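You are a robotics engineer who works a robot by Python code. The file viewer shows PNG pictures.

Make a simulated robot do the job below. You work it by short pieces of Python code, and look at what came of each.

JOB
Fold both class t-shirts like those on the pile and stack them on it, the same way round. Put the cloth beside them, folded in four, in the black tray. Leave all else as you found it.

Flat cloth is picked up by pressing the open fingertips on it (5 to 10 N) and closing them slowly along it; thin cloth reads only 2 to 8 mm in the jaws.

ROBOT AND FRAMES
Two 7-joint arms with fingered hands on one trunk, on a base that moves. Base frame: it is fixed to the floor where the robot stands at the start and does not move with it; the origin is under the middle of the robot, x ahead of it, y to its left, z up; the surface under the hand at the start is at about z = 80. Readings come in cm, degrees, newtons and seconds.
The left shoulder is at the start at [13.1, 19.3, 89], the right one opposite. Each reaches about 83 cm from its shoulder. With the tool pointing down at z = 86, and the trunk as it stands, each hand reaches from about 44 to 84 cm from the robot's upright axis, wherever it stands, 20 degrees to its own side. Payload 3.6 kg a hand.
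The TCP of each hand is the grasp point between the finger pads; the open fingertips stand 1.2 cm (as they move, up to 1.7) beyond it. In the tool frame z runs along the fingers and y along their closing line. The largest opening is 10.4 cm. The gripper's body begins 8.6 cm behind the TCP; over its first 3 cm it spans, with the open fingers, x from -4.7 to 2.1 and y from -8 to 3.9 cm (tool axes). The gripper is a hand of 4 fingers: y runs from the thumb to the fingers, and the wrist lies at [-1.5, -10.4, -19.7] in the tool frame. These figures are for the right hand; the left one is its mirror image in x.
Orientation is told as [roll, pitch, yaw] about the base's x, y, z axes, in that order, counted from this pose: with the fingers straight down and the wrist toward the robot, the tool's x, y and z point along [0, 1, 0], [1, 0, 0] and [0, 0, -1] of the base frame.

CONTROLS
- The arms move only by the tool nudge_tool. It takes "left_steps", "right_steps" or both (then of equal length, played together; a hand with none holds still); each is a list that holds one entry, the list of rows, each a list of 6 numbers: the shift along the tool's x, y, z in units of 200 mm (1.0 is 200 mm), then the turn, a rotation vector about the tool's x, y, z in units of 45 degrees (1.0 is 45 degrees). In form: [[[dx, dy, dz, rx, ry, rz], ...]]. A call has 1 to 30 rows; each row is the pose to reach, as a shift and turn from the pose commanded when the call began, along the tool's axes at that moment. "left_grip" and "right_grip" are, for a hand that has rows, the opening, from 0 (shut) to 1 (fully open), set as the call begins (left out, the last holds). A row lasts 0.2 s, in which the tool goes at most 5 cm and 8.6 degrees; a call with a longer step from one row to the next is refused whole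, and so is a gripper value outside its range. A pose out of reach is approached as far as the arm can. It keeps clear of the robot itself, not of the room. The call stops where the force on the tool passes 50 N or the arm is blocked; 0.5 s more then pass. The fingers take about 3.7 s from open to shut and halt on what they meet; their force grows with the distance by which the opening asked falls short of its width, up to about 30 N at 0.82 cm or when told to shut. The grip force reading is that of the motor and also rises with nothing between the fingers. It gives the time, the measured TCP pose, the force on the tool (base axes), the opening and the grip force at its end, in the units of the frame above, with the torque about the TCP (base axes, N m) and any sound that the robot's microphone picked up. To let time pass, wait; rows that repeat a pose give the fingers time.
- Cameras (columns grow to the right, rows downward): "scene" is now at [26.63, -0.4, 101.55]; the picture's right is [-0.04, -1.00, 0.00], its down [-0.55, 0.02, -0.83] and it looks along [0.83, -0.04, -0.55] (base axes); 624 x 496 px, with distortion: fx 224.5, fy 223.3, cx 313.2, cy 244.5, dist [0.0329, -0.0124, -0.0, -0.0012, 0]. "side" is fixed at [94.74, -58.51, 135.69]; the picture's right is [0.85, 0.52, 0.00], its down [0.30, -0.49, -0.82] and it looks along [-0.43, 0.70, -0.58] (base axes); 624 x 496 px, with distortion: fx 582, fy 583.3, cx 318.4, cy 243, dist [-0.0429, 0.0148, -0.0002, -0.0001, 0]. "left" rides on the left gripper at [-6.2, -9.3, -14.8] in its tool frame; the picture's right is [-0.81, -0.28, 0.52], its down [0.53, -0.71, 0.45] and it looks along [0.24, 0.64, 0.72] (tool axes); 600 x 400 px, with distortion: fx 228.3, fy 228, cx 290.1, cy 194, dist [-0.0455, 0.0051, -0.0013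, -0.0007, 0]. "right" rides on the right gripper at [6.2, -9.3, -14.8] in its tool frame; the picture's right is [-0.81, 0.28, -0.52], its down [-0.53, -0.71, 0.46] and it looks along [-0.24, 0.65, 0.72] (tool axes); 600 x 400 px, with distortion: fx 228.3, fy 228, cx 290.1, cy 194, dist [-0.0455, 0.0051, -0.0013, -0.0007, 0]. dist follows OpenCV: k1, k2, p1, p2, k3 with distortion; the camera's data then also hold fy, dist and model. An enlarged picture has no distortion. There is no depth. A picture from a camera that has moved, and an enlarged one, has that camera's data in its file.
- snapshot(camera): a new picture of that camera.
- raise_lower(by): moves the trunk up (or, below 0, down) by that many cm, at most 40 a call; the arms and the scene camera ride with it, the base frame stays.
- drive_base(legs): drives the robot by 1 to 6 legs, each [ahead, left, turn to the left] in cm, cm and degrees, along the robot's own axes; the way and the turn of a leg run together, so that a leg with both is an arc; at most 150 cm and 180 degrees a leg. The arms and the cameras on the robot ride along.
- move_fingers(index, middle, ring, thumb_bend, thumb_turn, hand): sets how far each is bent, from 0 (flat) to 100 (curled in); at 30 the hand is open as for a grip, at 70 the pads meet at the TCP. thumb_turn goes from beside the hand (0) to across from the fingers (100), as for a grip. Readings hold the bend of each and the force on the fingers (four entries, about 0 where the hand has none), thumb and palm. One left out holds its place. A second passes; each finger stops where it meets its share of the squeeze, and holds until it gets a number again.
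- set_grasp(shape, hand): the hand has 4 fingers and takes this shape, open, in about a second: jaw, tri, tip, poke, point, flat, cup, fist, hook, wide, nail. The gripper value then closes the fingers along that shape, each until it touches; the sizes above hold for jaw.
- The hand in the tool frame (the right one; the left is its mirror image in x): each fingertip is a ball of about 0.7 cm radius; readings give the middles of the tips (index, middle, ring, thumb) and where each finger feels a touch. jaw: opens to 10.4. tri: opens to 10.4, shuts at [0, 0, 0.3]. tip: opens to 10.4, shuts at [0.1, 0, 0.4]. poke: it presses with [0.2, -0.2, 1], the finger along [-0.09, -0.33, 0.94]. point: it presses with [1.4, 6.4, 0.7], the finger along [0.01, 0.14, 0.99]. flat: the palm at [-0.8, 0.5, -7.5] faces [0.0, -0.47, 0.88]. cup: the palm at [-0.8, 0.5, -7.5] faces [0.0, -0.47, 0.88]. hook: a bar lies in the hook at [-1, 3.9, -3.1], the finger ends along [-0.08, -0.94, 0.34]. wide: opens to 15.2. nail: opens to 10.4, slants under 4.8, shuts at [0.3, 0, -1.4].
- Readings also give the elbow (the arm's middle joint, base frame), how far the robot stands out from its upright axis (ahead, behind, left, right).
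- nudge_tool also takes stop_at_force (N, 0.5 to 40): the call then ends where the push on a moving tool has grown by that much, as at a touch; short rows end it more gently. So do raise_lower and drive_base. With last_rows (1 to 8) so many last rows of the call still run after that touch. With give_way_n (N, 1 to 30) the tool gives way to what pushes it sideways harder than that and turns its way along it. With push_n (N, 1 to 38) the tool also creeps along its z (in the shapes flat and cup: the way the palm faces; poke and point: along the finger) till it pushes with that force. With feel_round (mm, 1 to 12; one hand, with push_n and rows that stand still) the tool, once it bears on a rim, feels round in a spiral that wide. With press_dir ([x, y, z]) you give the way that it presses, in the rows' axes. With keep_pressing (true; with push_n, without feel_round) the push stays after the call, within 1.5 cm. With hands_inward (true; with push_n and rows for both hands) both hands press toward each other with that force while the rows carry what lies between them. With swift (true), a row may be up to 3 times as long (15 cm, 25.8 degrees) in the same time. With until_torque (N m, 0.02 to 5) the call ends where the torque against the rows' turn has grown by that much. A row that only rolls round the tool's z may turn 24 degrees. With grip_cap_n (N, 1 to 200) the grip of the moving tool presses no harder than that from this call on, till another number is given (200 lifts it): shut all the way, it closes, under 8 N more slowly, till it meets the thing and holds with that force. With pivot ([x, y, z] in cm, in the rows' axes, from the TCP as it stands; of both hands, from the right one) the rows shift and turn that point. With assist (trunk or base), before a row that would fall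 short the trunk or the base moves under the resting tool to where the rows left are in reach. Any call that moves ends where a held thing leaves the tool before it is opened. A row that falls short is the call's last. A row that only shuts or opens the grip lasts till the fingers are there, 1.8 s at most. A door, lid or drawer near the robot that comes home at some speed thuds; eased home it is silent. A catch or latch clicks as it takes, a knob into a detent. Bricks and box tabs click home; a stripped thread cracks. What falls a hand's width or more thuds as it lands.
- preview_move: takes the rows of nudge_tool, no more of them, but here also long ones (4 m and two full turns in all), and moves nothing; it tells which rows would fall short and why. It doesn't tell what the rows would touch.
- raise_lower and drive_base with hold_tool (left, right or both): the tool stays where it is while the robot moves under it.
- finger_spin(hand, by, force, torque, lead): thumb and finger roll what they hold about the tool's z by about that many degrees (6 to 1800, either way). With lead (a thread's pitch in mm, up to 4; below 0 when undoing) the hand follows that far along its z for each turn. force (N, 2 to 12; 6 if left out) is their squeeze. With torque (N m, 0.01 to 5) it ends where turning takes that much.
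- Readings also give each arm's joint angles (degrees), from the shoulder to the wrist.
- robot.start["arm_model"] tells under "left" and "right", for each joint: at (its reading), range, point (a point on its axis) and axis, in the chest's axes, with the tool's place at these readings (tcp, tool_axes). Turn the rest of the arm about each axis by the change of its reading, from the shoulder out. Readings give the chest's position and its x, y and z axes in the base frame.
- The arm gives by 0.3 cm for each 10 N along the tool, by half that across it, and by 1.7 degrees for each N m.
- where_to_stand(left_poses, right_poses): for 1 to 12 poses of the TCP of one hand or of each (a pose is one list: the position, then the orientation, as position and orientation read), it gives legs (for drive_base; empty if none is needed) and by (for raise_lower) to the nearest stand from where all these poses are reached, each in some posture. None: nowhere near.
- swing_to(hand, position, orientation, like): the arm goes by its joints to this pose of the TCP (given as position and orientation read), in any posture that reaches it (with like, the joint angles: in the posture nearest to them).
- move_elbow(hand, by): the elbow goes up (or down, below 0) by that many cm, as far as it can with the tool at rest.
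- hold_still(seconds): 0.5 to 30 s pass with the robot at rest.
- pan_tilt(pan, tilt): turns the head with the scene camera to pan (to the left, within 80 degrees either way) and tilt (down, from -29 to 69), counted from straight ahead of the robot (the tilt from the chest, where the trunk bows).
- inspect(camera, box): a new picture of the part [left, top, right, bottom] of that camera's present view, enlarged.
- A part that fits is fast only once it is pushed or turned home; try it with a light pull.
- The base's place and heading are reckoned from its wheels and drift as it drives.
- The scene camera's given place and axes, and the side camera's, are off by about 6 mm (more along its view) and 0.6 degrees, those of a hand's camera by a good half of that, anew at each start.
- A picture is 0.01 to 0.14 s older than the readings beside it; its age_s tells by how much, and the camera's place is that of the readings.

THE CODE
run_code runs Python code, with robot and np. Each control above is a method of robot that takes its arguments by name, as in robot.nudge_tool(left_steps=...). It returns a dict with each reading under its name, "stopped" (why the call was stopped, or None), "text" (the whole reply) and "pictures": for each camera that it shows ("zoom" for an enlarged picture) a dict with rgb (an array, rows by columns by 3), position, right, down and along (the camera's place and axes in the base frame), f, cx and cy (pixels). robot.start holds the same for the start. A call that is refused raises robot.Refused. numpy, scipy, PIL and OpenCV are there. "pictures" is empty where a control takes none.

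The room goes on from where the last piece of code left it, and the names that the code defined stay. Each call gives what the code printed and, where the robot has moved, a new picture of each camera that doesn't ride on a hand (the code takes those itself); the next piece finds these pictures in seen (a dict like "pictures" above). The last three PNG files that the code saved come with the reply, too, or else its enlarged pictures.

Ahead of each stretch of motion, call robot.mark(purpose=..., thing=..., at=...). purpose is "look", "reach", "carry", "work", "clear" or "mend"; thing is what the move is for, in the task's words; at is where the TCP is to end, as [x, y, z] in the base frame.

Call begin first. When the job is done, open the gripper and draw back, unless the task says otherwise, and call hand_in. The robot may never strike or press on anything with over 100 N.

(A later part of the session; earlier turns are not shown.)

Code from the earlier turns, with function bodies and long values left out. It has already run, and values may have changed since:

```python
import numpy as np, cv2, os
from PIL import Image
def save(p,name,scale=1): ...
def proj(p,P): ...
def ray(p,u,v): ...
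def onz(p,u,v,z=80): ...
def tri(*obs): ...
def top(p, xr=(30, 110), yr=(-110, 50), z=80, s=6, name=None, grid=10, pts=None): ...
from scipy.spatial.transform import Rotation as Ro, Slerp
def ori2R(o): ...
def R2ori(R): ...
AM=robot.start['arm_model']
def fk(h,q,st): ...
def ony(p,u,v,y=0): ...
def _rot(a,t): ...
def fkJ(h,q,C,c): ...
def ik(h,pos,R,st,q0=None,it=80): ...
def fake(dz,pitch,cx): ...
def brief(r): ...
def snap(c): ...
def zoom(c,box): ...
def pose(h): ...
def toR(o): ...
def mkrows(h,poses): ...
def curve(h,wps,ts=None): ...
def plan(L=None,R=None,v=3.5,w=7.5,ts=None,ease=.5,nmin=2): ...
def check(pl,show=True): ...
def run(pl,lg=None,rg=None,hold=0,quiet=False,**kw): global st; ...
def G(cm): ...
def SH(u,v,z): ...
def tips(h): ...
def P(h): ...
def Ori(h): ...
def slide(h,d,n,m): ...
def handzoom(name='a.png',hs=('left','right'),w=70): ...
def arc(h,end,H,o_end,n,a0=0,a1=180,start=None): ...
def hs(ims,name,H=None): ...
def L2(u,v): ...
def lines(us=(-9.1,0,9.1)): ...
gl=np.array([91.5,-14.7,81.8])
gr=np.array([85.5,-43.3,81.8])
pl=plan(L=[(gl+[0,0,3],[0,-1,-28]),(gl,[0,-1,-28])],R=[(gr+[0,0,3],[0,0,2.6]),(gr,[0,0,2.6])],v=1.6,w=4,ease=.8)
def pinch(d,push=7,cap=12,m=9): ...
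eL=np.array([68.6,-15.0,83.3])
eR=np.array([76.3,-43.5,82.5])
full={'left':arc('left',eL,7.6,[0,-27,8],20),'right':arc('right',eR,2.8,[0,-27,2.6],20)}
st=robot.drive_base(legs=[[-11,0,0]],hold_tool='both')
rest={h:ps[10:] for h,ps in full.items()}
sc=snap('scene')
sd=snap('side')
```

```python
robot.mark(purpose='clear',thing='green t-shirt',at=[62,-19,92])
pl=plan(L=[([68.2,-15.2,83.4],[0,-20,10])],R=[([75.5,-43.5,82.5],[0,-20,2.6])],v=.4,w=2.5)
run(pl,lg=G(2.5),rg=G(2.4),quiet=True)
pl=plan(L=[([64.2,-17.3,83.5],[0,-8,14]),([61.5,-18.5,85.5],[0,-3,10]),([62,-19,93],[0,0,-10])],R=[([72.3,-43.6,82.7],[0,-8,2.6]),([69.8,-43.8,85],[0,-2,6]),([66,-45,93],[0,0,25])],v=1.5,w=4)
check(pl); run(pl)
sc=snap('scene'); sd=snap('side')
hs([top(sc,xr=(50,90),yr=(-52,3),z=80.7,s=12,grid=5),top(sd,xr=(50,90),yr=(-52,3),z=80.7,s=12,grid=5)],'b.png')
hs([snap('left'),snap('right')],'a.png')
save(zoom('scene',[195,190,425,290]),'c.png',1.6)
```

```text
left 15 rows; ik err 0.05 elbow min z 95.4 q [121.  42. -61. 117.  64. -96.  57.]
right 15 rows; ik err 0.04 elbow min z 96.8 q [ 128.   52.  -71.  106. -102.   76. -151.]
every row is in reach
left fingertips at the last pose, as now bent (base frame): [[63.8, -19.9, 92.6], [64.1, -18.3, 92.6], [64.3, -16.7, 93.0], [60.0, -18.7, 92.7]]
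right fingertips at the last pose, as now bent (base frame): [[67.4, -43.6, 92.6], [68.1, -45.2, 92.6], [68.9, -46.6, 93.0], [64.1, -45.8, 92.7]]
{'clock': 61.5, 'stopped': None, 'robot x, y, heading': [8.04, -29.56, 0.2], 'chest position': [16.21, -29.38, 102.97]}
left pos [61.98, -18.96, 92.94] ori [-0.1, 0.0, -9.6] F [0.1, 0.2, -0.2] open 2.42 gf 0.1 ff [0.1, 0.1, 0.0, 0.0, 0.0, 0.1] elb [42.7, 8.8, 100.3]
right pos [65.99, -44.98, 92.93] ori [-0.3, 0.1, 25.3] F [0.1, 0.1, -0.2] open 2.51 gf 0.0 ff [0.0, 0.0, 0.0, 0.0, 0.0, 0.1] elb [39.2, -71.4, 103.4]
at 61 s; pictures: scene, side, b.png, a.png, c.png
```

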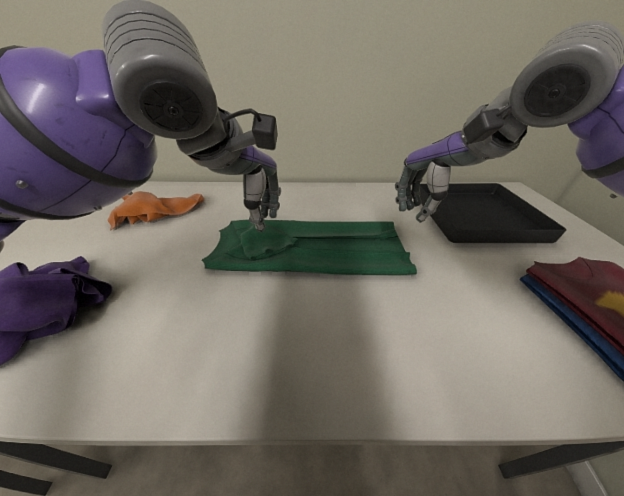

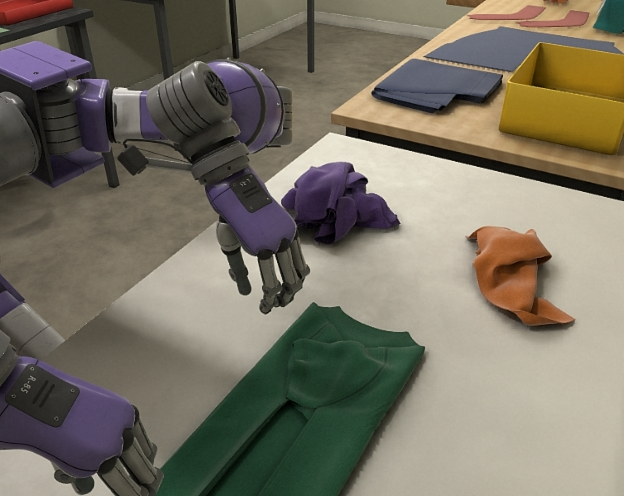

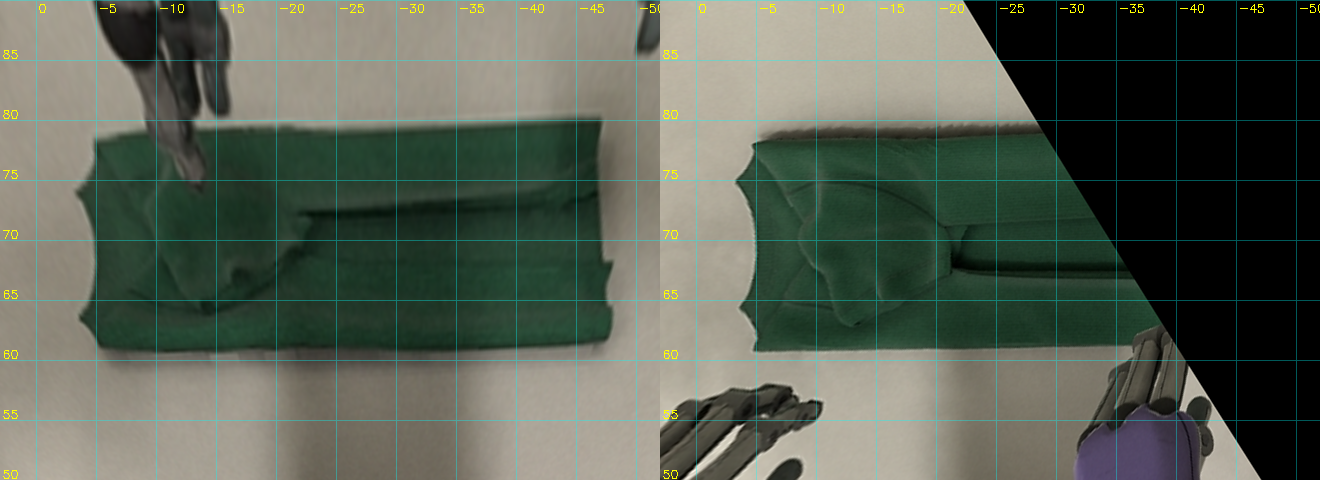

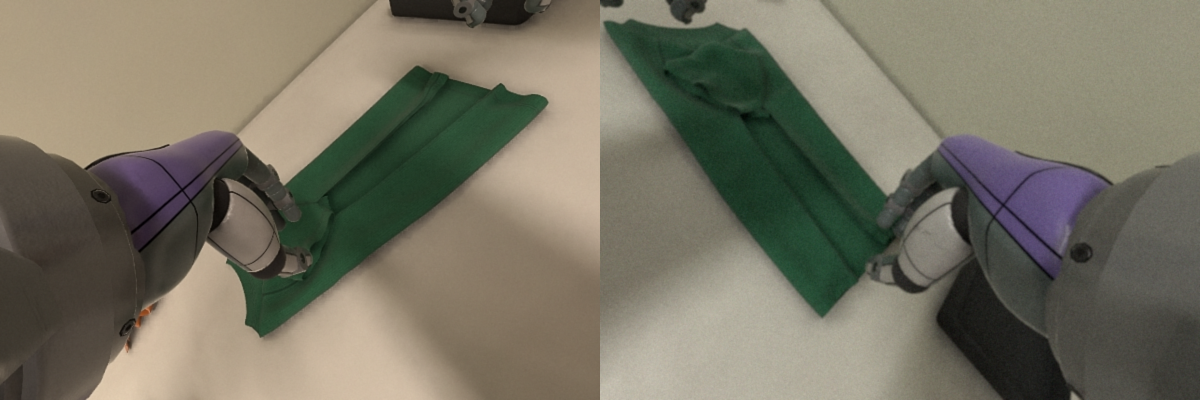

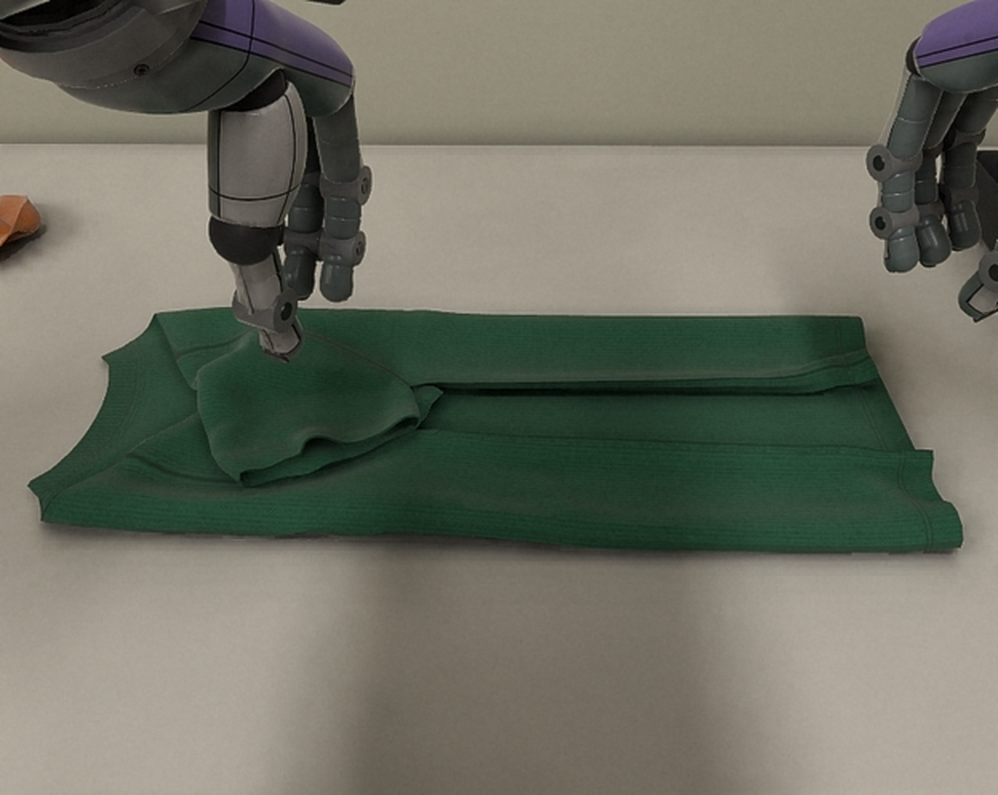

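```python
def stand(x,y,hd,base=None):
    base=base or st; bx,by,bh=base['robot x, y, heading']; a=np.radians(hd-bh)
    Rz=_rot(np.array([0,0,1.]),a); s=dict(base)
    s['chest position']=list(Rz@(np.array(base['chest position'])-[bx,by,0])+[x,y,0]); s['chest axes']=(np.array(base['chest axes'])@Rz.T).tolist(); return s
QN={'left':[121,42,-61,117,64,-96,57],'right':[128,52,-71,106,-102,76,-151]}
def margin(h,q):
    lo,hi=np.array(AM[h]['range']).T; return np.min(np.minimum(q-lo,hi-q))
def test(s,items):
    out=[]
    for h,p,o in items:
        q,e,Pp=ik(h,np.array(p,float),ori2R(o),s,QN[h]); out.append((round(e,1),int(margin(h,q)),Pp[3].round(0).tolist()))
    return out
items=[('left',[77,-45,81.4],[0,0,-82]),('right',[64,-45.5,81.4],[0,0,88]),('left',[76,-4,83],[0,0,-82]),('right',[63,-4,83],[0,0,88]),('left',[76,-7,81.5],[0,0,-72]),('right',[62.5,-7.5,81.5],[0,0,15])]
for s_ in [(19,-29.5,0),(22,-22,0),(19,-25,0),(19,-22,-10),(16,-30,10),(16,-35,15),(19,-18,-10)]:
    print(s_,[(e,m) for e,m,_ in test(stand(*s_),items)])
items=[('left',[44,-73.3,106],[0,-10,0]),('right',[46.8,-87,106],[0,-10,40]),('left',[64,-69.5,85],[0,15,0]),('right',[66.5,-83.2,85],[0,15,40])]
for s_ in [(-5,-62,0),(-5,-68,0),(-8,-62,-10),(-2,-58,-15),(-5,-72,0)]:
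    print(s_,test(stand(*s_),items))
```

```text
(19, -29.5, 0) [(np.float64(0.0), 24), (np.float64(8.3), 0), (np.float64(0.0), 29), (np.float64(6.8), 0), (np.float64(0.0), 39), (np.float64(0.0), 12)]
(22, -22, 0) [(np.float64(0.0), 14), (np.float64(11.4), 0), (np.float64(0.0), 36), (np.float64(0.2), 0), (np.float64(0.0), 43), (np.float64(0.0), 15)]
(19, -25, 0) [(np.float64(0.0), 16), (np.float64(10.3), 0), (np.float64(0.0), 32), (np.float64(6.8), 0), (np.float64(0.0), 41), (np.float64(0.0), 19)]
(19, -22, -10) [(np.float64(0.0), 28), (np.float64(3.0), 0), (np.float64(0.0), 37), (np.float64(14.2), 0), (np.float64(0.0), 43), (np.float64(0.0), 14)]
(16, -30, 10) [(np.float64(0.2), 0), (np.float64(9.5), 0), (np.float64(0.0), 25), (np.float64(7.2), 0), (np.float64(0.0), 35), (np.float64(0.0), 19)]
(16, -35, 15) [(np.float64(0.2), 0), (np.float64(7.8), 0), (np.float64(0.0), 20), (np.float64(5.9), 0), (np.float64(0.0), 31), (np.float64(0.0), 19)]
(19, -18, -10) [(np.float64(0.0), 19), (np.float64(2.5), 0), (np.float64(0.0), 39), (np.float64(14.2), 0), (np.float64(0.0), 41), (np.float64(0.0), 21)]
(-5, -62, 0) [(np.float64(0.0), 0, [34.0, -46.0, 112.0]), (np.float64(6.6), 0, [16.0, -110.0, 101.0]), (np.float64(0.0), 8, [34.0, -53.0, 103.0]), (np.float64(23.6), 0, [24.0, -105.0, 104.0])]
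(-5, -68, 0) [(np.float64(0.0), 0, [34.0, -46.0, 112.0]), (np.float64(0.0), 2, [21.0, -113.0, 106.0]), (np.float64(0.0), 23, [36.0, -51.0, 102.0]), (np.float64(20.0), 0, [28.0, -106.0, 109.0])]
(-8, -62, -10) [(np.float64(0.0), 0, [35.0, -46.0, 112.0]), (np.float64(12.4), 0, [12.0, -111.0, 99.0]), (np.float64(0.0), 25, [36.0, -52.0, 102.0]), (np.float64(30.0), 0, [20.0, -103.0, 110.0])]
(-2, -58, -15) [(np.float64(0.0), 0, [40.0, -45.0, 117.0]), (np.float64(7.0), 0, [24.0, -100.0, 94.0]), (np.float64(0.0), 20, [44.0, -44.0, 100.0]), (np.float64(28.3), 0, [21.0, -103.0, 110.0])]
(-5, -72, 0) [(np.float64(0.0), 0, [34.0, -46.0, 111.0]), (np.float64(0.0), 8, [23.0, -116.0, 107.0]), (np.float64(0.0), 28, [36.0, -51.0, 101.0]), (np.float64(17.6), 0, [31.0, -107.0, 109.0])]
at 61 s; pictures: none, as the robot has not moved
```

```python
s0=stand(0,0,0)
def ikpath(h,s,p,o,q0=None,n=6):
    C=np.array(s['chest axes']).T; c=np.array(s['chest position'],float); q=np.array(QN[h] if q0 is None else q0,float)
    x,Rm,_,_=fkJ(h,q,C,c); sl=Slerp([0,1],Ro.from_matrix([Rm,ori2R(o)]))
    for f in np.arange(1,n+1)/n: q,e,Pp=ik(h,x+(np.array(p,float)-x)*f,sl(f).as_matrix(),s,q,it=25)
    return q,e,Pp
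for h in ('right','left'):
  for x in (45,55,65):
    for y in ((-35,-20,-5,10,25) if h=='right' else (-20,-5,10,25)):
        ok=[yaw for yaw in range(-120,91,15) if ikpath(h,s0,[x,y,81.5],[0,0,yaw])[1]<.2]
        print(h,x,y,(min(ok),max(ok)) if ok else None)
```

```text
right 45 -35 (-120, 15)
right 45 -20 (-120, 45)
right 45 -5 (-120, 60)
right 45 10 (-120, 75)
right 45 25 (0, 75)
right 55 -35 (-120, 60)
right 55 -20 (-120, 30)
right 55 -5 (-120, 45)
right 55 10 (-75, 60)
right 55 25 (0, 60)
right 65 -35 (-120, 0)
right 65 -20 (-120, 30)
right 65 -5 (-90, 30)
right 65 10 (-45, 45)
right 65 25 None
left 45 -20 (-120, 30)
left 45 -5 (-120, 90)
left 45 10 (-120, 90)
left 45 25 (-120, 90)
left 55 -20 (-120, 15)
left 55 -5 (-120, 90)
left 55 10 (-120, 90)
left 55 25 (-120, 90)
left 65 -20 (-60, 0)
left 65 -5 (-90, 60)
left 65 10 (-105, 90)
left 65 25 (-90, 90)
at 61 s; pictures: none, as the robot has not moved
```

```python
gl=np.array([77.4,-44.5,84.5]); gr=np.array([63.9,-45.7,84.5])
robot.mark(purpose='reach',thing='green t-shirt, hem corners',at=gl.tolist())
st=robot.drive_base(legs=[[11,-9.5,0]]); brief(st)
pl=plan(L=[([77,-38,90],[0,0,-60]),(gl,[0,1,-82])],R=[([66,-47,89],[0,0,45]),(gr,[0,-4,53])],v=2.5,w=6,ts=[.65,1])
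t=check(pl)
sc=snap('scene'); rc=snap('right')
hs([top(p,xr=(55,87),yr=(-55,-30),z=80.7,s=20,grid=5) for p in (sc,snap('left'))],'b.png')
```

```text
{'clock': 63.1, 'stopped': None, 'robot x, y, heading': [19.33, -39.24, 0.4], 'chest position': [27.17, -38.95, 103.0]}
left pos [72.86, -28.27, 93.02] ori [-0.1, -0.1, -9.2] F [0.1, 0.5, -0.5] open 2.42 gf 0.0 ff [0.1, 0.0, 0.1, 0.0, 0.1, 0.0] elb [53.5, -0.6, 100.4]
right pos [77.08, -54.21, 93.06] ori [-0.3, 0.1, 25.6] F [-0.3, 0.0, -0.1] open 2.51 gf 0.1 ff [0.0, 0.0, 0.0, 0.0, 0.1, 0.0] elb [50.6, -80.8, 103.4]
left 17 rows; ik err 0.04 elbow min z 96.1 q [114.  15. -63.  76.  88. -77. -28.]
right 17 rows; ik err 0.03 elbow min z 99.1 q [ 117.   57.  -75.  133. -106.   61. -154.]
every row is in reach
left fingertips at the last pose, as now bent (base frame): [[77.1, -46.6, 84.0], [78.8, -46.3, 84.0], [80.4, -46.1, 84.4], [77.2, -42.5, 84.2]]
right fingertips at the last pose, as now bent (base frame): [[64.6, -43.8, 84.2], [66.0, -44.9, 84.2], [67.3, -45.8, 84.6], [62.8, -47.3, 84.0]]
at 63 s; pictures: scene, side, b.png
```

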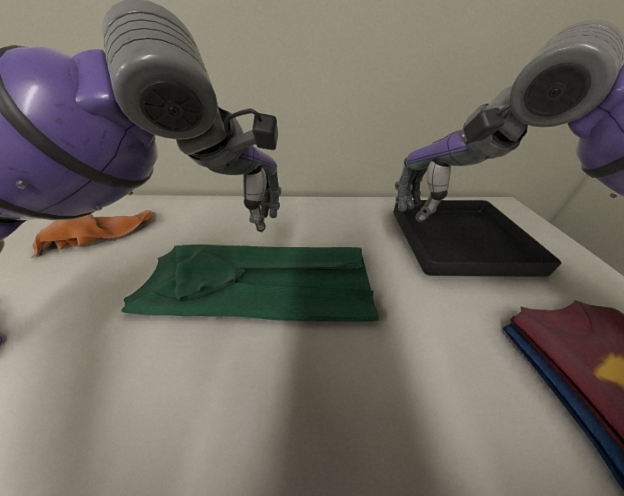

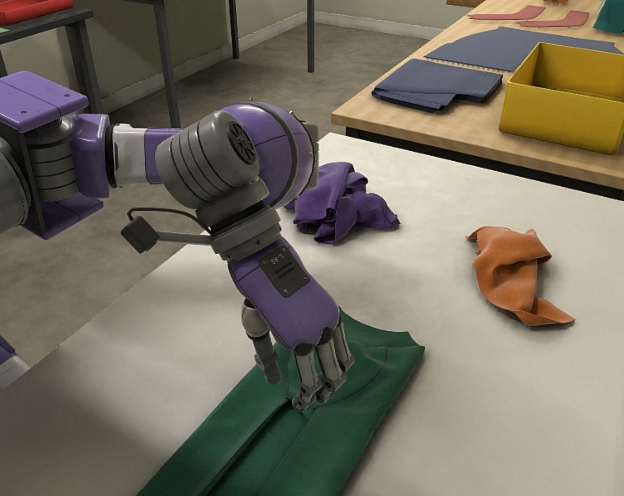

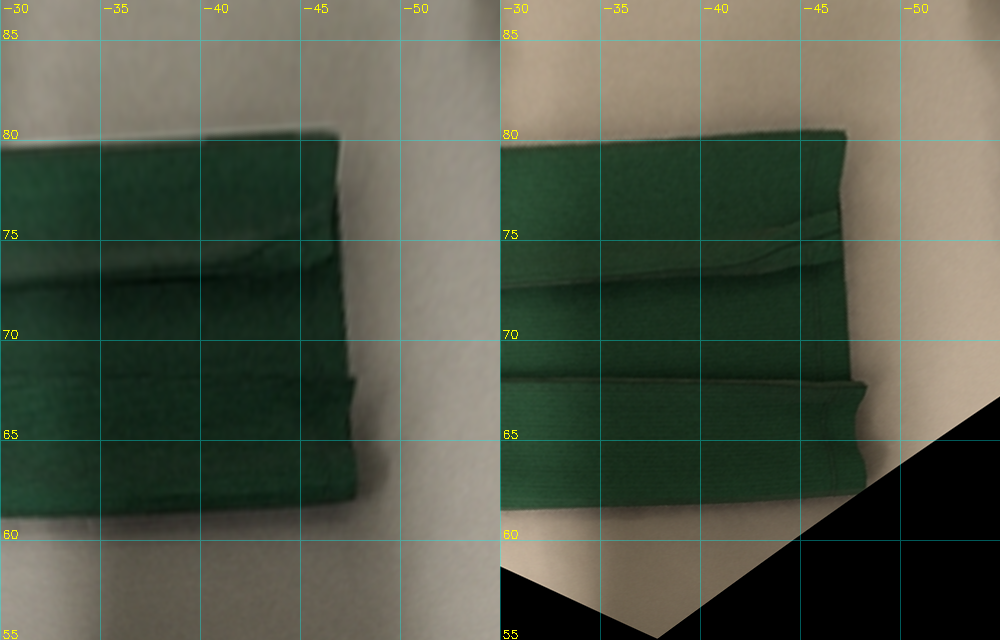

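```python
gl=np.array([77.4,-44.6,82.2]); gr=np.array([64.1,-45.9,82.2])
pl=plan(L=[([77,-38,90],[0,0,-60]),(gl+[0,0,2.5],[0,1,-82]),(gl,None)],R=[([66,-47,89],[0,0,45]),(gr+[0,0,2.5],[0,-4,53]),(gr,None)],v=2.5,w=6,ts=[.5,.8,1])
run(pl,lg=G(3.4),rg=G(3.4),quiet=True)
pinch({'left':-1.4,'right':1.4})
handzoom('a.png',w=80)
```

```text
left down [ 77.45 -44.69  81.53] [0.0, 0.5, 4.3] [[77.2, -47.2, 81.1], [78.9, -46.8, 81.2], [80.4, -46.8, 81.3], [77.1, -42.2, 81.2]]
right down [ 64.19 -45.9   81.53] [-0.6, -1.3, 9.5] [[65.2, -43.6, 81.3], [66.5, -44.7, 81.3], [67.8, -45.5, 81.7], [62.8, -48.0, 81.1]]
{'clock': 71.4, 'stopped': None, 'robot x, y, heading': [19.38, -39.28, 0.4], 'chest position': [27.19, -39.01, 103.0]}
left pos [77.19, -43.31, 81.53] ori [0.0, 0.7, -81.8] F [-0.2, -0.8, 5.8] open 0.0 gf 11.8 ff [0.1, 0.0, 0.0, 0.1, 0.0, 0.0] elb [58.2, -12.6, 93.9]
right pos [65.03, -44.74, 81.57] ori [-0.2, -4.2, 52.9] F [0.0, 0.5, 6.0] open 0.0 gf 11.9 ff [0.0, 0.0, 0.0, 0.1, 0.0, 0.0] elb [48.9, -82.0, 97.4]
left [[-0.51, 0.75, 0.55], [1.07, 0.69, 0.39], [2.68, -0.04, 0.14], [0.01, -0.9, 0.32]]
right [[0.82, 0.18, 0.4], [-1.08, 0.21, 0.48], [-2.73, -0.03, 0.13], [-0.05, -0.82, 0.39]]
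at 72 s; pictures: scene, side, a.png
```

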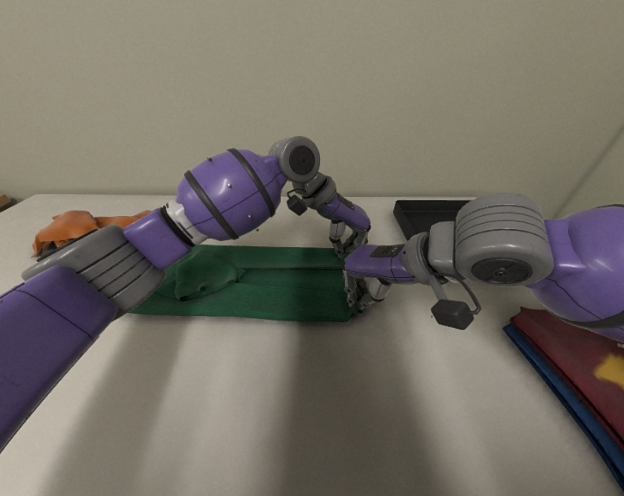

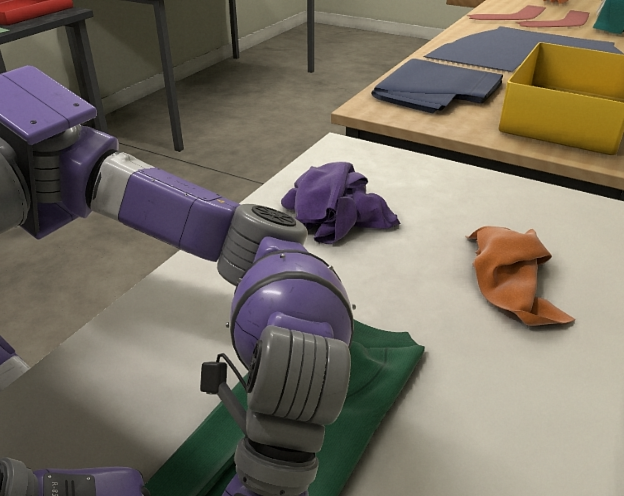

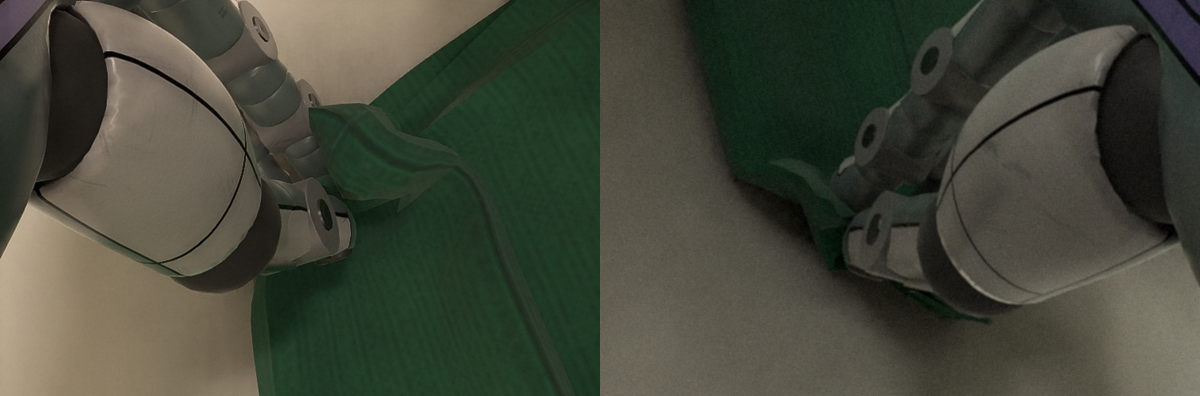

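```python
robot.mark(purpose='work',thing='green t-shirt, fold in half',at=[75.8,-9.3,84.3])
pl=plan(L=[([77.2,-42,87],[0,-3,-84]),([77,-35.5,94.5],[0,-8,-86])],R=[([65,-43.3,87],[0,0,54]),([64.7,-36,94.5],[0,5,56])],v=1.8)
check(pl); run(pl)
handzoom('a.png',w=150)
save(zoom('scene',[120,180,420,360]),'b.png',1.5)
```

```text
left 11 rows; ik err 0.03 elbow min z 94.2 q [116.  27. -50.  79. 101. -86. -36.]
right 11 rows; ik err 0.04 elbow min z 97.9 q [ 133.   30.  -72.  114.  -92.   80. -149.]
every row is in reach
left fingertips at the last pose, as now bent (base frame): [[76.6, -36.3, 93.8], [78.2, -36.1, 93.9], [79.8, -35.4, 94.1], [77.0, -34.6, 93.8]]
right fingertips at the last pose, as now bent (base frame): [[64.2, -35.3, 93.8], [65.8, -36.4, 93.7], [67.0, -37.5, 94.1], [64.4, -36.7, 94.0]]
{'clock': 74.2, 'stopped': None, 'robot x, y, heading': [19.38, -39.28, 0.4], 'chest position': [27.26, -39.01, 102.95]}
left pos [77.16, -35.48, 94.21] ori [0.0, -7.8, -86.0] F [0.1, 0.3, -0.5] open 0.0 gf 11.8 ff [0.1, 0.1, 0.0, 0.0, 0.0, 0.0] elb [57.4, -7.4, 98.3]
right pos [64.75, -36.05, 94.23] ori [0.3, 5.1, 55.9] F [-0.2, -0.1, -0.2] open 0.0 gf 12.0 ff [0.1, 0.0, 0.0, 0.0, 0.1, 0.1] elb [57.2, -71.3, 105.7]
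at 74 s; pictures: scene, side, a.png, b.png
```

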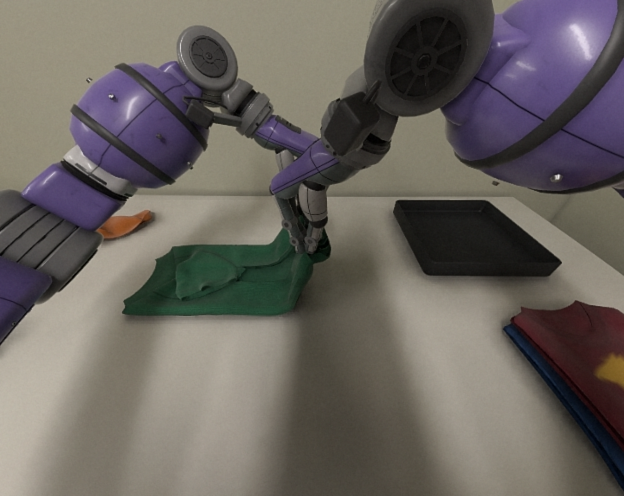

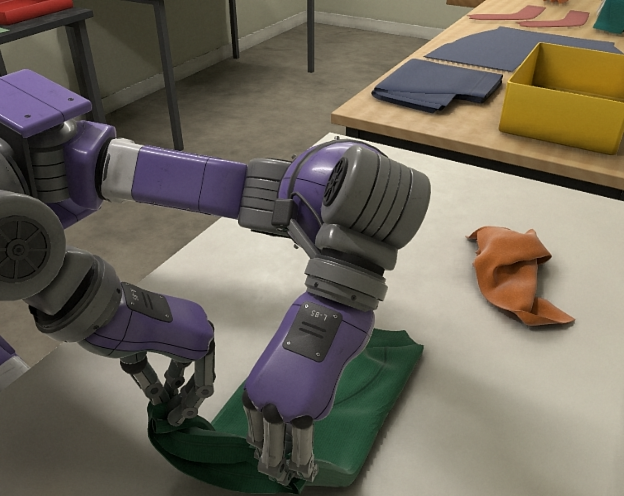

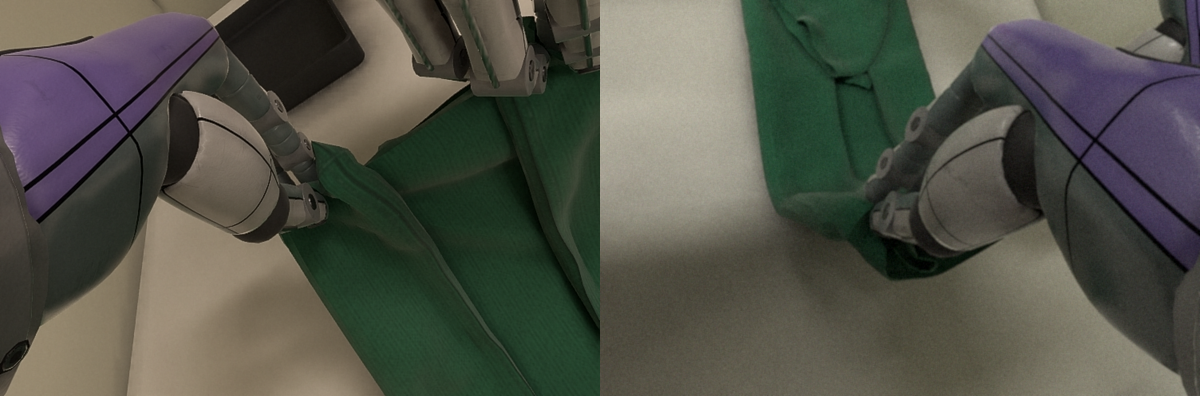

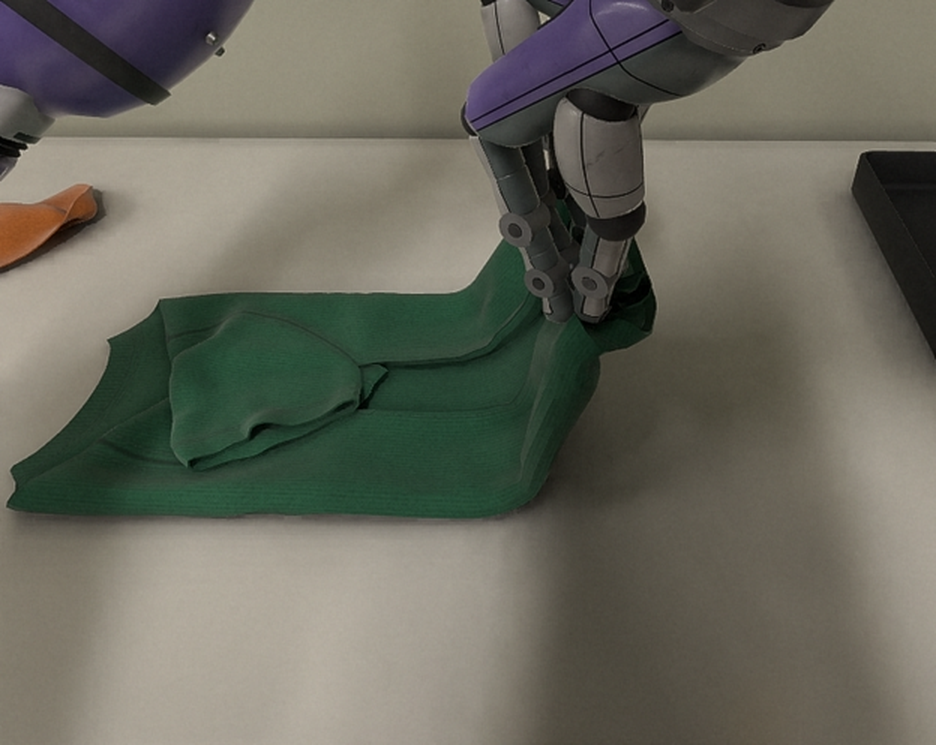

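```python
st=robot.drive_base(legs=[[-0.7,20,0]]); brief(st)
pl=plan(L=[([76.2,-11.5,89.5],[0,-15,-88]),([76.0,-9.5,84.6],[0,-20,-88])],R=[([63.6,-11.2,89.5],[0,10,60]),([63.3,-9.0,84.6],[0,14,64])],v=1.5)
t=check(pl)
handzoom('a.png',w=150)
```

```text
{'clock': 76.9, 'stopped': None, 'robot x, y, heading': [18.22, -18.72, 0.3], 'chest position': [26.43, -18.44, 102.95]}
left pos [76.27, -14.91, 94.2] ori [-0.1, -7.7, -86.0] F [0.5, 0.3, -0.2] open 0.0 gf 11.8 ff [0.0, 0.0, 0.0, 0.0, 0.0, 0.0] elb [56.5, 13.2, 98.2]
right pos [63.93, -15.45, 94.17] ori [0.3, 5.1, 56.0] F [-0.2, 0.0, -0.2] open 0.0 gf 11.9 ff [0.0, 0.0, 0.0, 0.1, 0.1, 0.1] elb [56.4, -50.7, 105.7]
left 10 rows; ik err 0.03 elbow min z 90.6 q [ 97.  37. -43.  81. 108. -78. -55.]
right 10 rows; ik err 0.03 elbow min z 102.2 q [ 127.   15.  -82.  104.  -98.   77. -154.]
every row is in reach
left fingertips at the last pose, as now bent (base frame): [[75.5, -10.4, 84.4], [77.1, -10.2, 84.5], [78.7, -9.5, 84.5], [76.0, -8.7, 84.0]]
right fingertips at the last pose, as now bent (base frame): [[62.7, -8.4, 84.1], [64.4, -9.3, 84.0], [65.7, -10.2, 84.5], [63.1, -9.7, 84.5]]
at 77 s; pictures: scene, side, a.png
```

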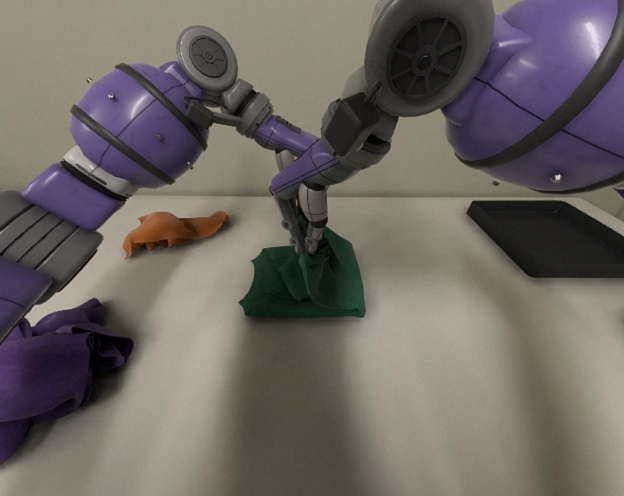

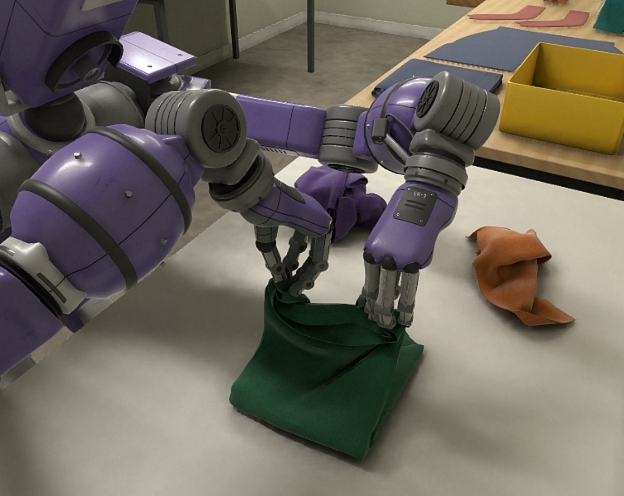

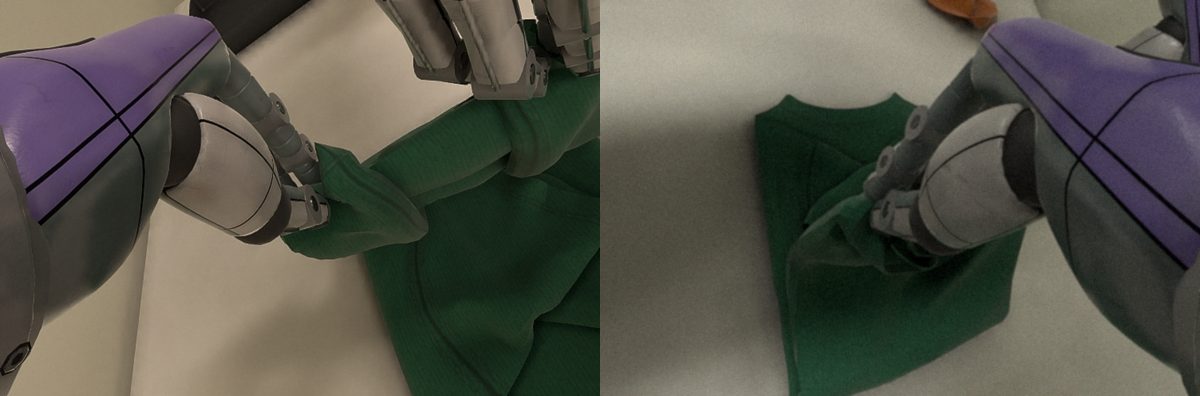

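```python
st=robot.move_elbow(hand='left',by=6); print(st['left_elbow'])
pl=plan(L=[([76.4,-11.3,89.5],[0,-13,-88]),([76.4,-9.2,84.4],[0,-17,-88])],R=[([63.4,-11.0,89.5],[0,10,60]),([63.0,-8.7,84.4],[0,14,64])],v=1.5)
t=check(pl); run(pl)
sc=snap('scene'); sd=snap('side')
hs([top(sc,xr=(54,86),yr=(-32,4),z=81.5,s=16,grid=5),top(sd,xr=(54,86),yr=(-32,4),z=81.5,s=16,grid=5)],'b.png')
hs([zoom('side',[210,270,450,470]),zoom('scene',[225,220,385,340])],'a.png')
```

```text
[55.5, 15.6, 103.6]
left 10 rows; ik err 0.03 elbow min z 96.5 q [112.  43. -69.  80. 123. -68. -60.]
right 10 rows; ik err 0.03 elbow min z 102.2 q [ 127.   15.  -82.  104.  -98.   77. -154.]
every row is in reach
left fingertips at the last pose, as now bent (base frame): [[75.9, -10.2, 84.2], [77.5, -10.0, 84.2], [79.1, -9.3, 84.3], [76.4, -8.5, 83.8]]
right fingertips at the last pose, as now bent (base frame): [[62.4, -8.2, 84.0], [64.1, -9.1, 83.9], [65.4, -9.9, 84.3], [62.8, -9.5, 84.3]]
{'clock': 80.6, 'stopped': None, 'robot x, y, heading': [18.22, -18.68, 0.3], 'chest position': [26.45, -18.35, 102.87]}
left pos [76.42, -9.18, 84.42] ori [0.2, -16.9, -88.1] F [0.6, 0.1, 0.0] open 0.0 gf 11.6 ff [0.0, 0.0, 0.0, 0.0, 0.0, 0.0] elb [52.1, 20.3, 96.8]
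right pos [63.02, -8.63, 84.43] ori [0.1, 13.8, 63.9] F [-0.3, -0.2, -0.1] open 0.0 gf 11.9 ff [0.1, 0.0, 0.1, 0.1, 0.0, 0.0] elb [59.09, -42.7, 101.9]
at 81 s; pictures: scene, side, b.png, a.png
```

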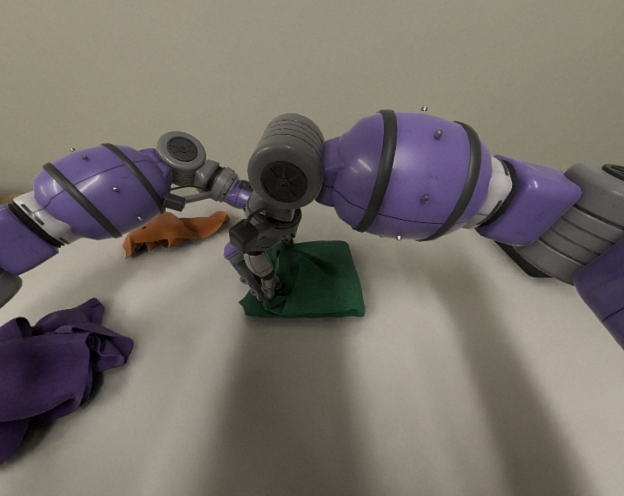

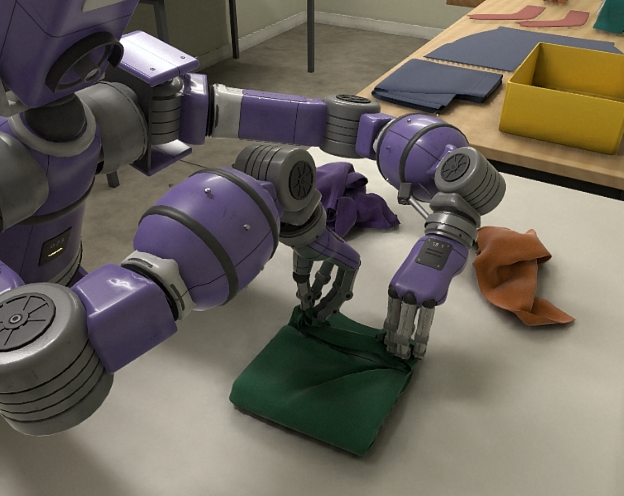

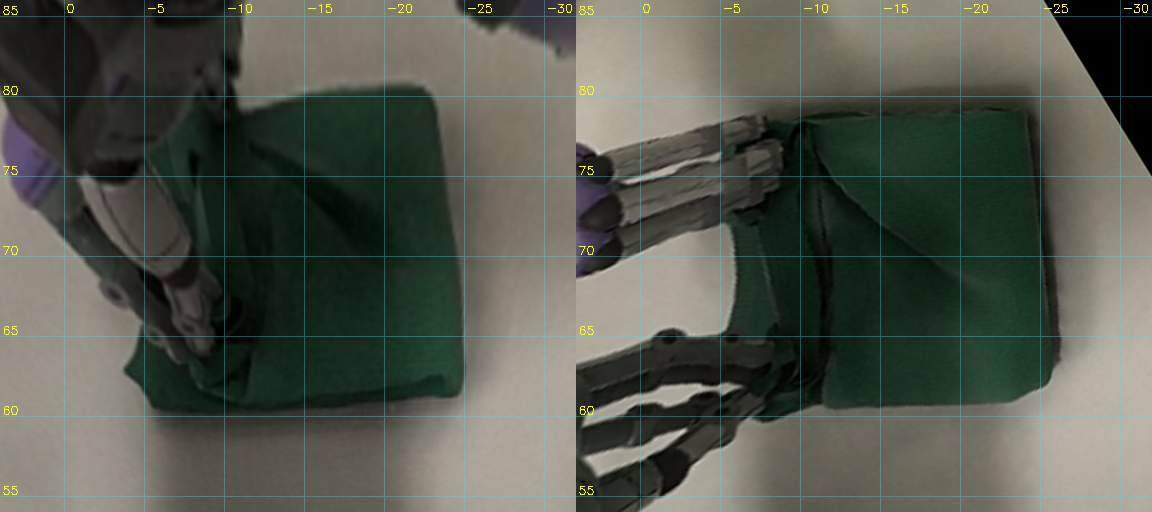

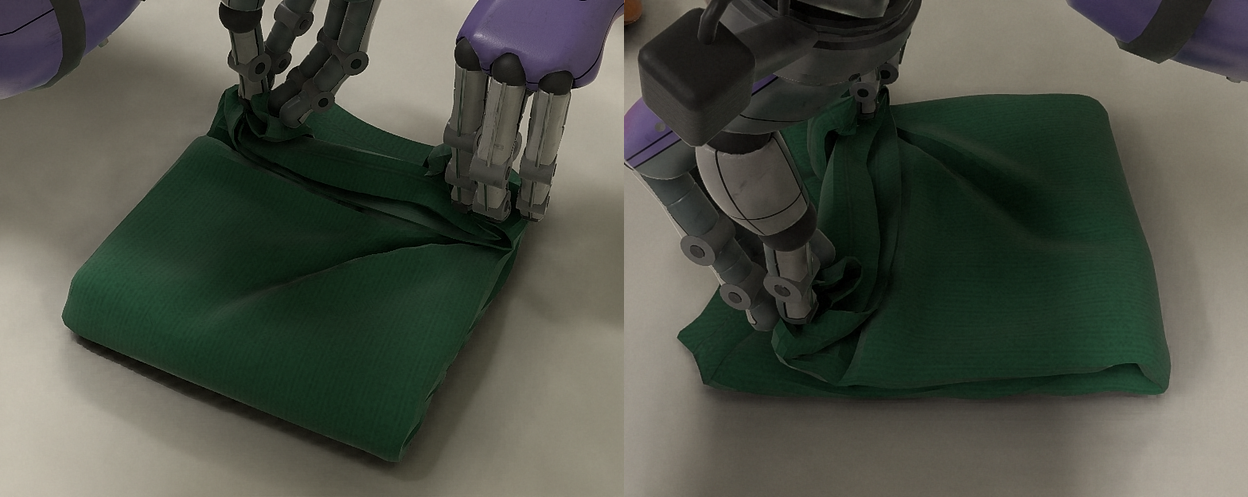

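```python
robot.mark(purpose='clear',thing='green t-shirt',at=[76,-2,90])
pl=plan(L=[([76.4,-9.2,84.2],[0,-10,-88])],R=[([63.0,-8.7,84.1],[0,8,66])],v=.4,w=2.5)
run(pl,lg=G(3),rg=G(3),quiet=True)
pl=plan(L=[([76.2,-4.2,83.6],[0,-3,-88]),([76,-1,84.5],[0,0,-86]),([76,-1,91],[0,0,-78])],R=[([62.8,-3.9,83.6],[0,2,68]),([62.6,-0.8,84.5],[0,0,66]),([61,-3,91],[0,0,40])],v=1.3,w=5)
check(pl); run(pl)
sc=snap('scene'); sd=snap('side')
hs([top(sc,xr=(54,86),yr=(-32,4),z=81.5,s=16,grid=5),top(sd,xr=(54,86),yr=(-32,4),z=81.5,s=16,grid=5)],'b.png')
hs([zoom('side',[210,270,450,470]),zoom('scene',[225,220,385,340])],'a.png')
hs([snap('left'),snap('right')],'c.png')
```

```text
left 21 rows; ik err 0.01 elbow min z 98.1 q [128.  48. -75.  82. 114. -79. -43.]
right 21 rows; ik err 0.03 elbow min z 99.4 q [ 132.    8.  -77.  112. -114.   85. -115.]
every row is in reach
left fingertips at the last pose, as now bent (base frame): [[75.9, -3.3, 90.6], [77.5, -2.9, 90.6], [79.2, -2.6, 91.0], [75.5, 1.3, 90.7]]
right fingertips at the last pose, as now bent (base frame): [[62.3, -1.2, 90.6], [63.4, -2.5, 90.6], [64.4, -3.7, 91.0], [59.3, -4.5, 90.7]]
{'clock': 86.6, 'stopped': None, 'robot x, y, heading': [18.22, -18.68, 0.3], 'chest position': [26.41, -18.36, 103.02]}
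left pos [76.03, -0.96, 91.07] ori [0.0, 0.0, -78.0] F [0.5, 0.4, 0.0] open 3.17 gf 0.0 ff [0.1, 0.0, 0.1, 0.1, 0.0, 0.0] elb [50.6, 22.5, 103.0]
right pos [61.02, -2.97, 90.96] ori [0.0, 0.2, 39.7] F [-0.2, 0.2, -0.1] open 2.97 gf 0.1 ff [0.0, 0.1, 0.0, 0.0, 0.1, 0.0] elb [59.3, -38.6, 104.9]
at 87 s; pictures: scene, side, b.png, a.png, c.png
```

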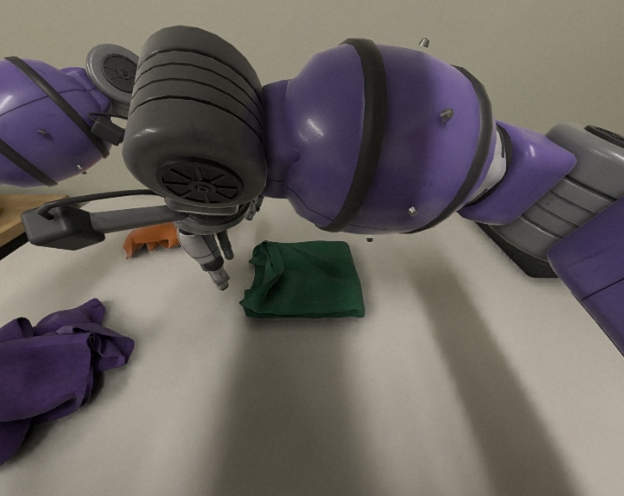

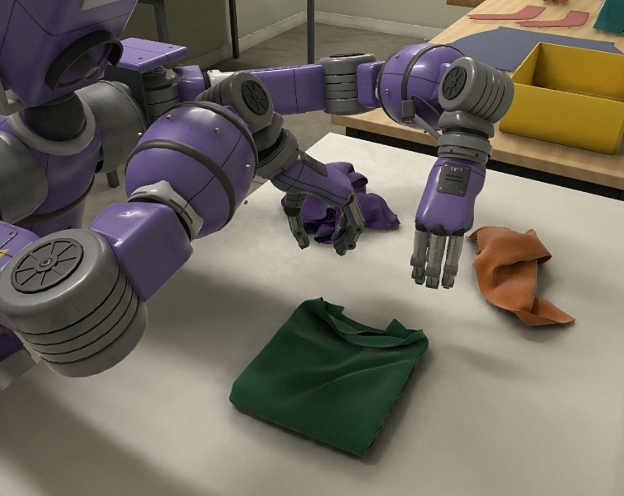

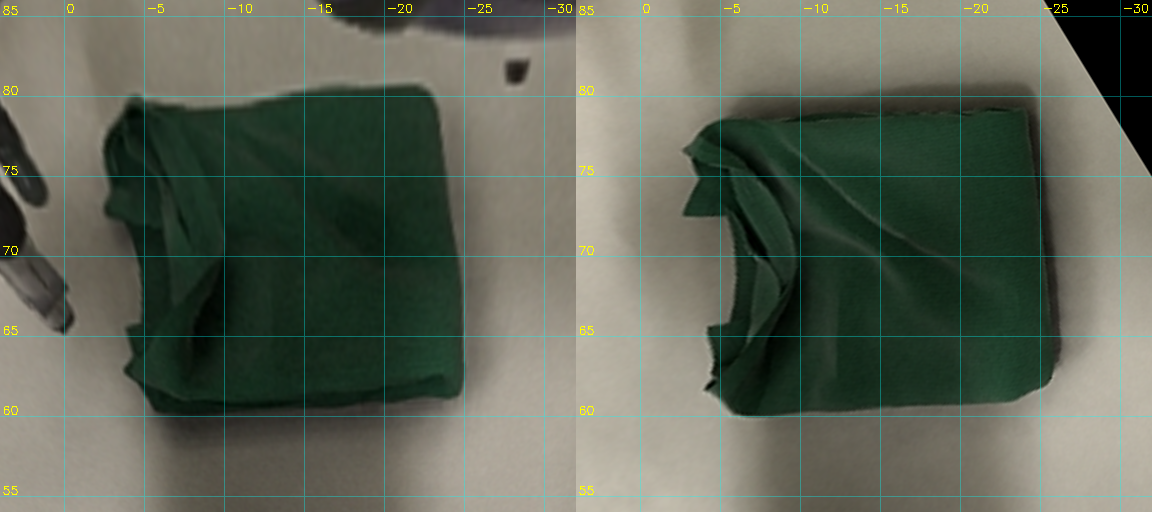

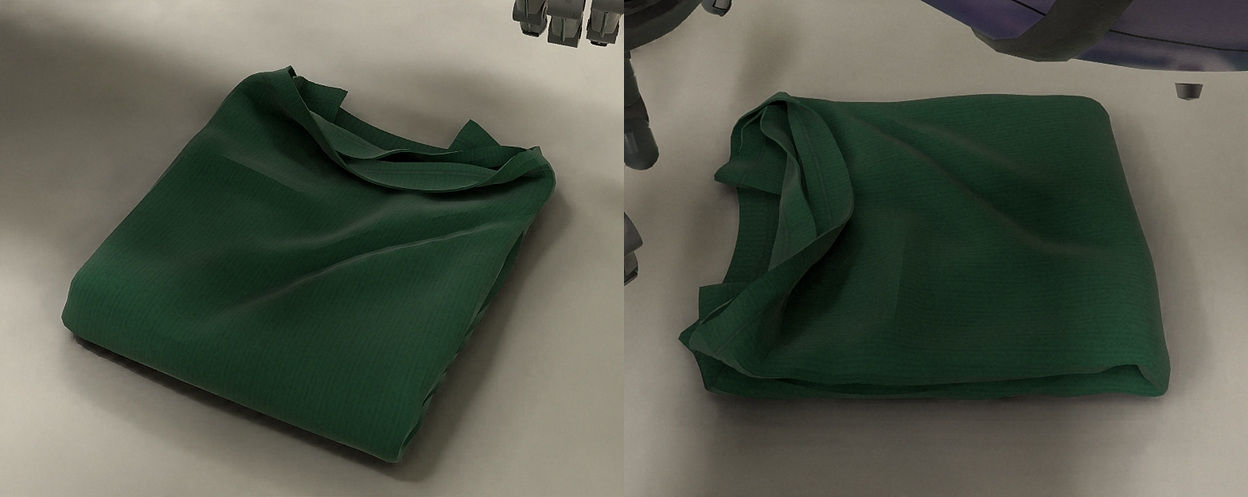

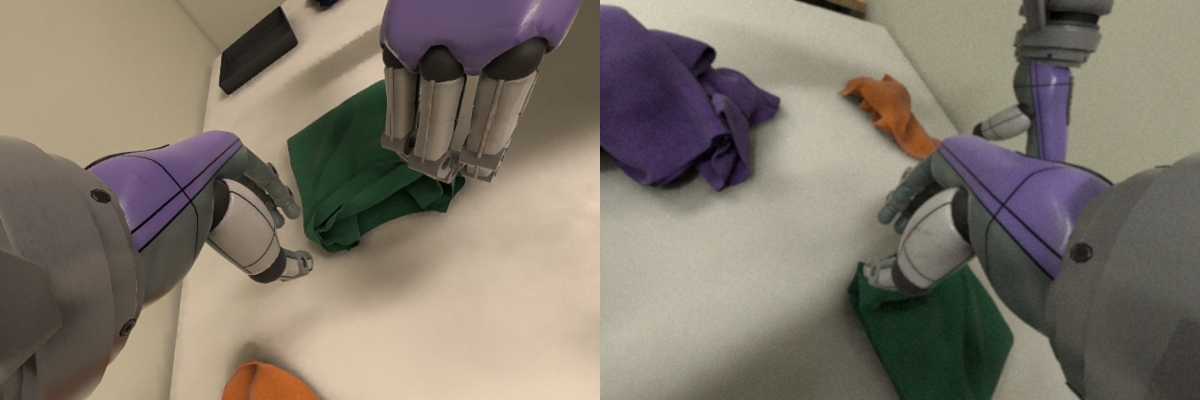

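```python
zs=zoom('side',[290,285,440,385]); zc=zoom('scene',[235,230,315,325]); zl=zoom('left',[280,130,480,265])
hs([zs,zc],'a.png'); save(zl,'b.png',1.5); print(zs['rgb'].shape,zc['rgb'].shape)
def sweepz(ps,xr,yr,zs_,s=20,name='c.png'):
    Image.fromarray(np.vstack([np.hstack([top(p,xr=xr,yr=yr,z=z,s=s,grid=5) for z in zs_]) for p in ps])).save(name)
sweepz([zs,zc,zl],(60,80),(-16,0),(82,83,84,85),s=18)
```

```text
(497, 624, 3) (497, 624, 3)
at 87 s; pictures: a.png, b.png, c.png
```

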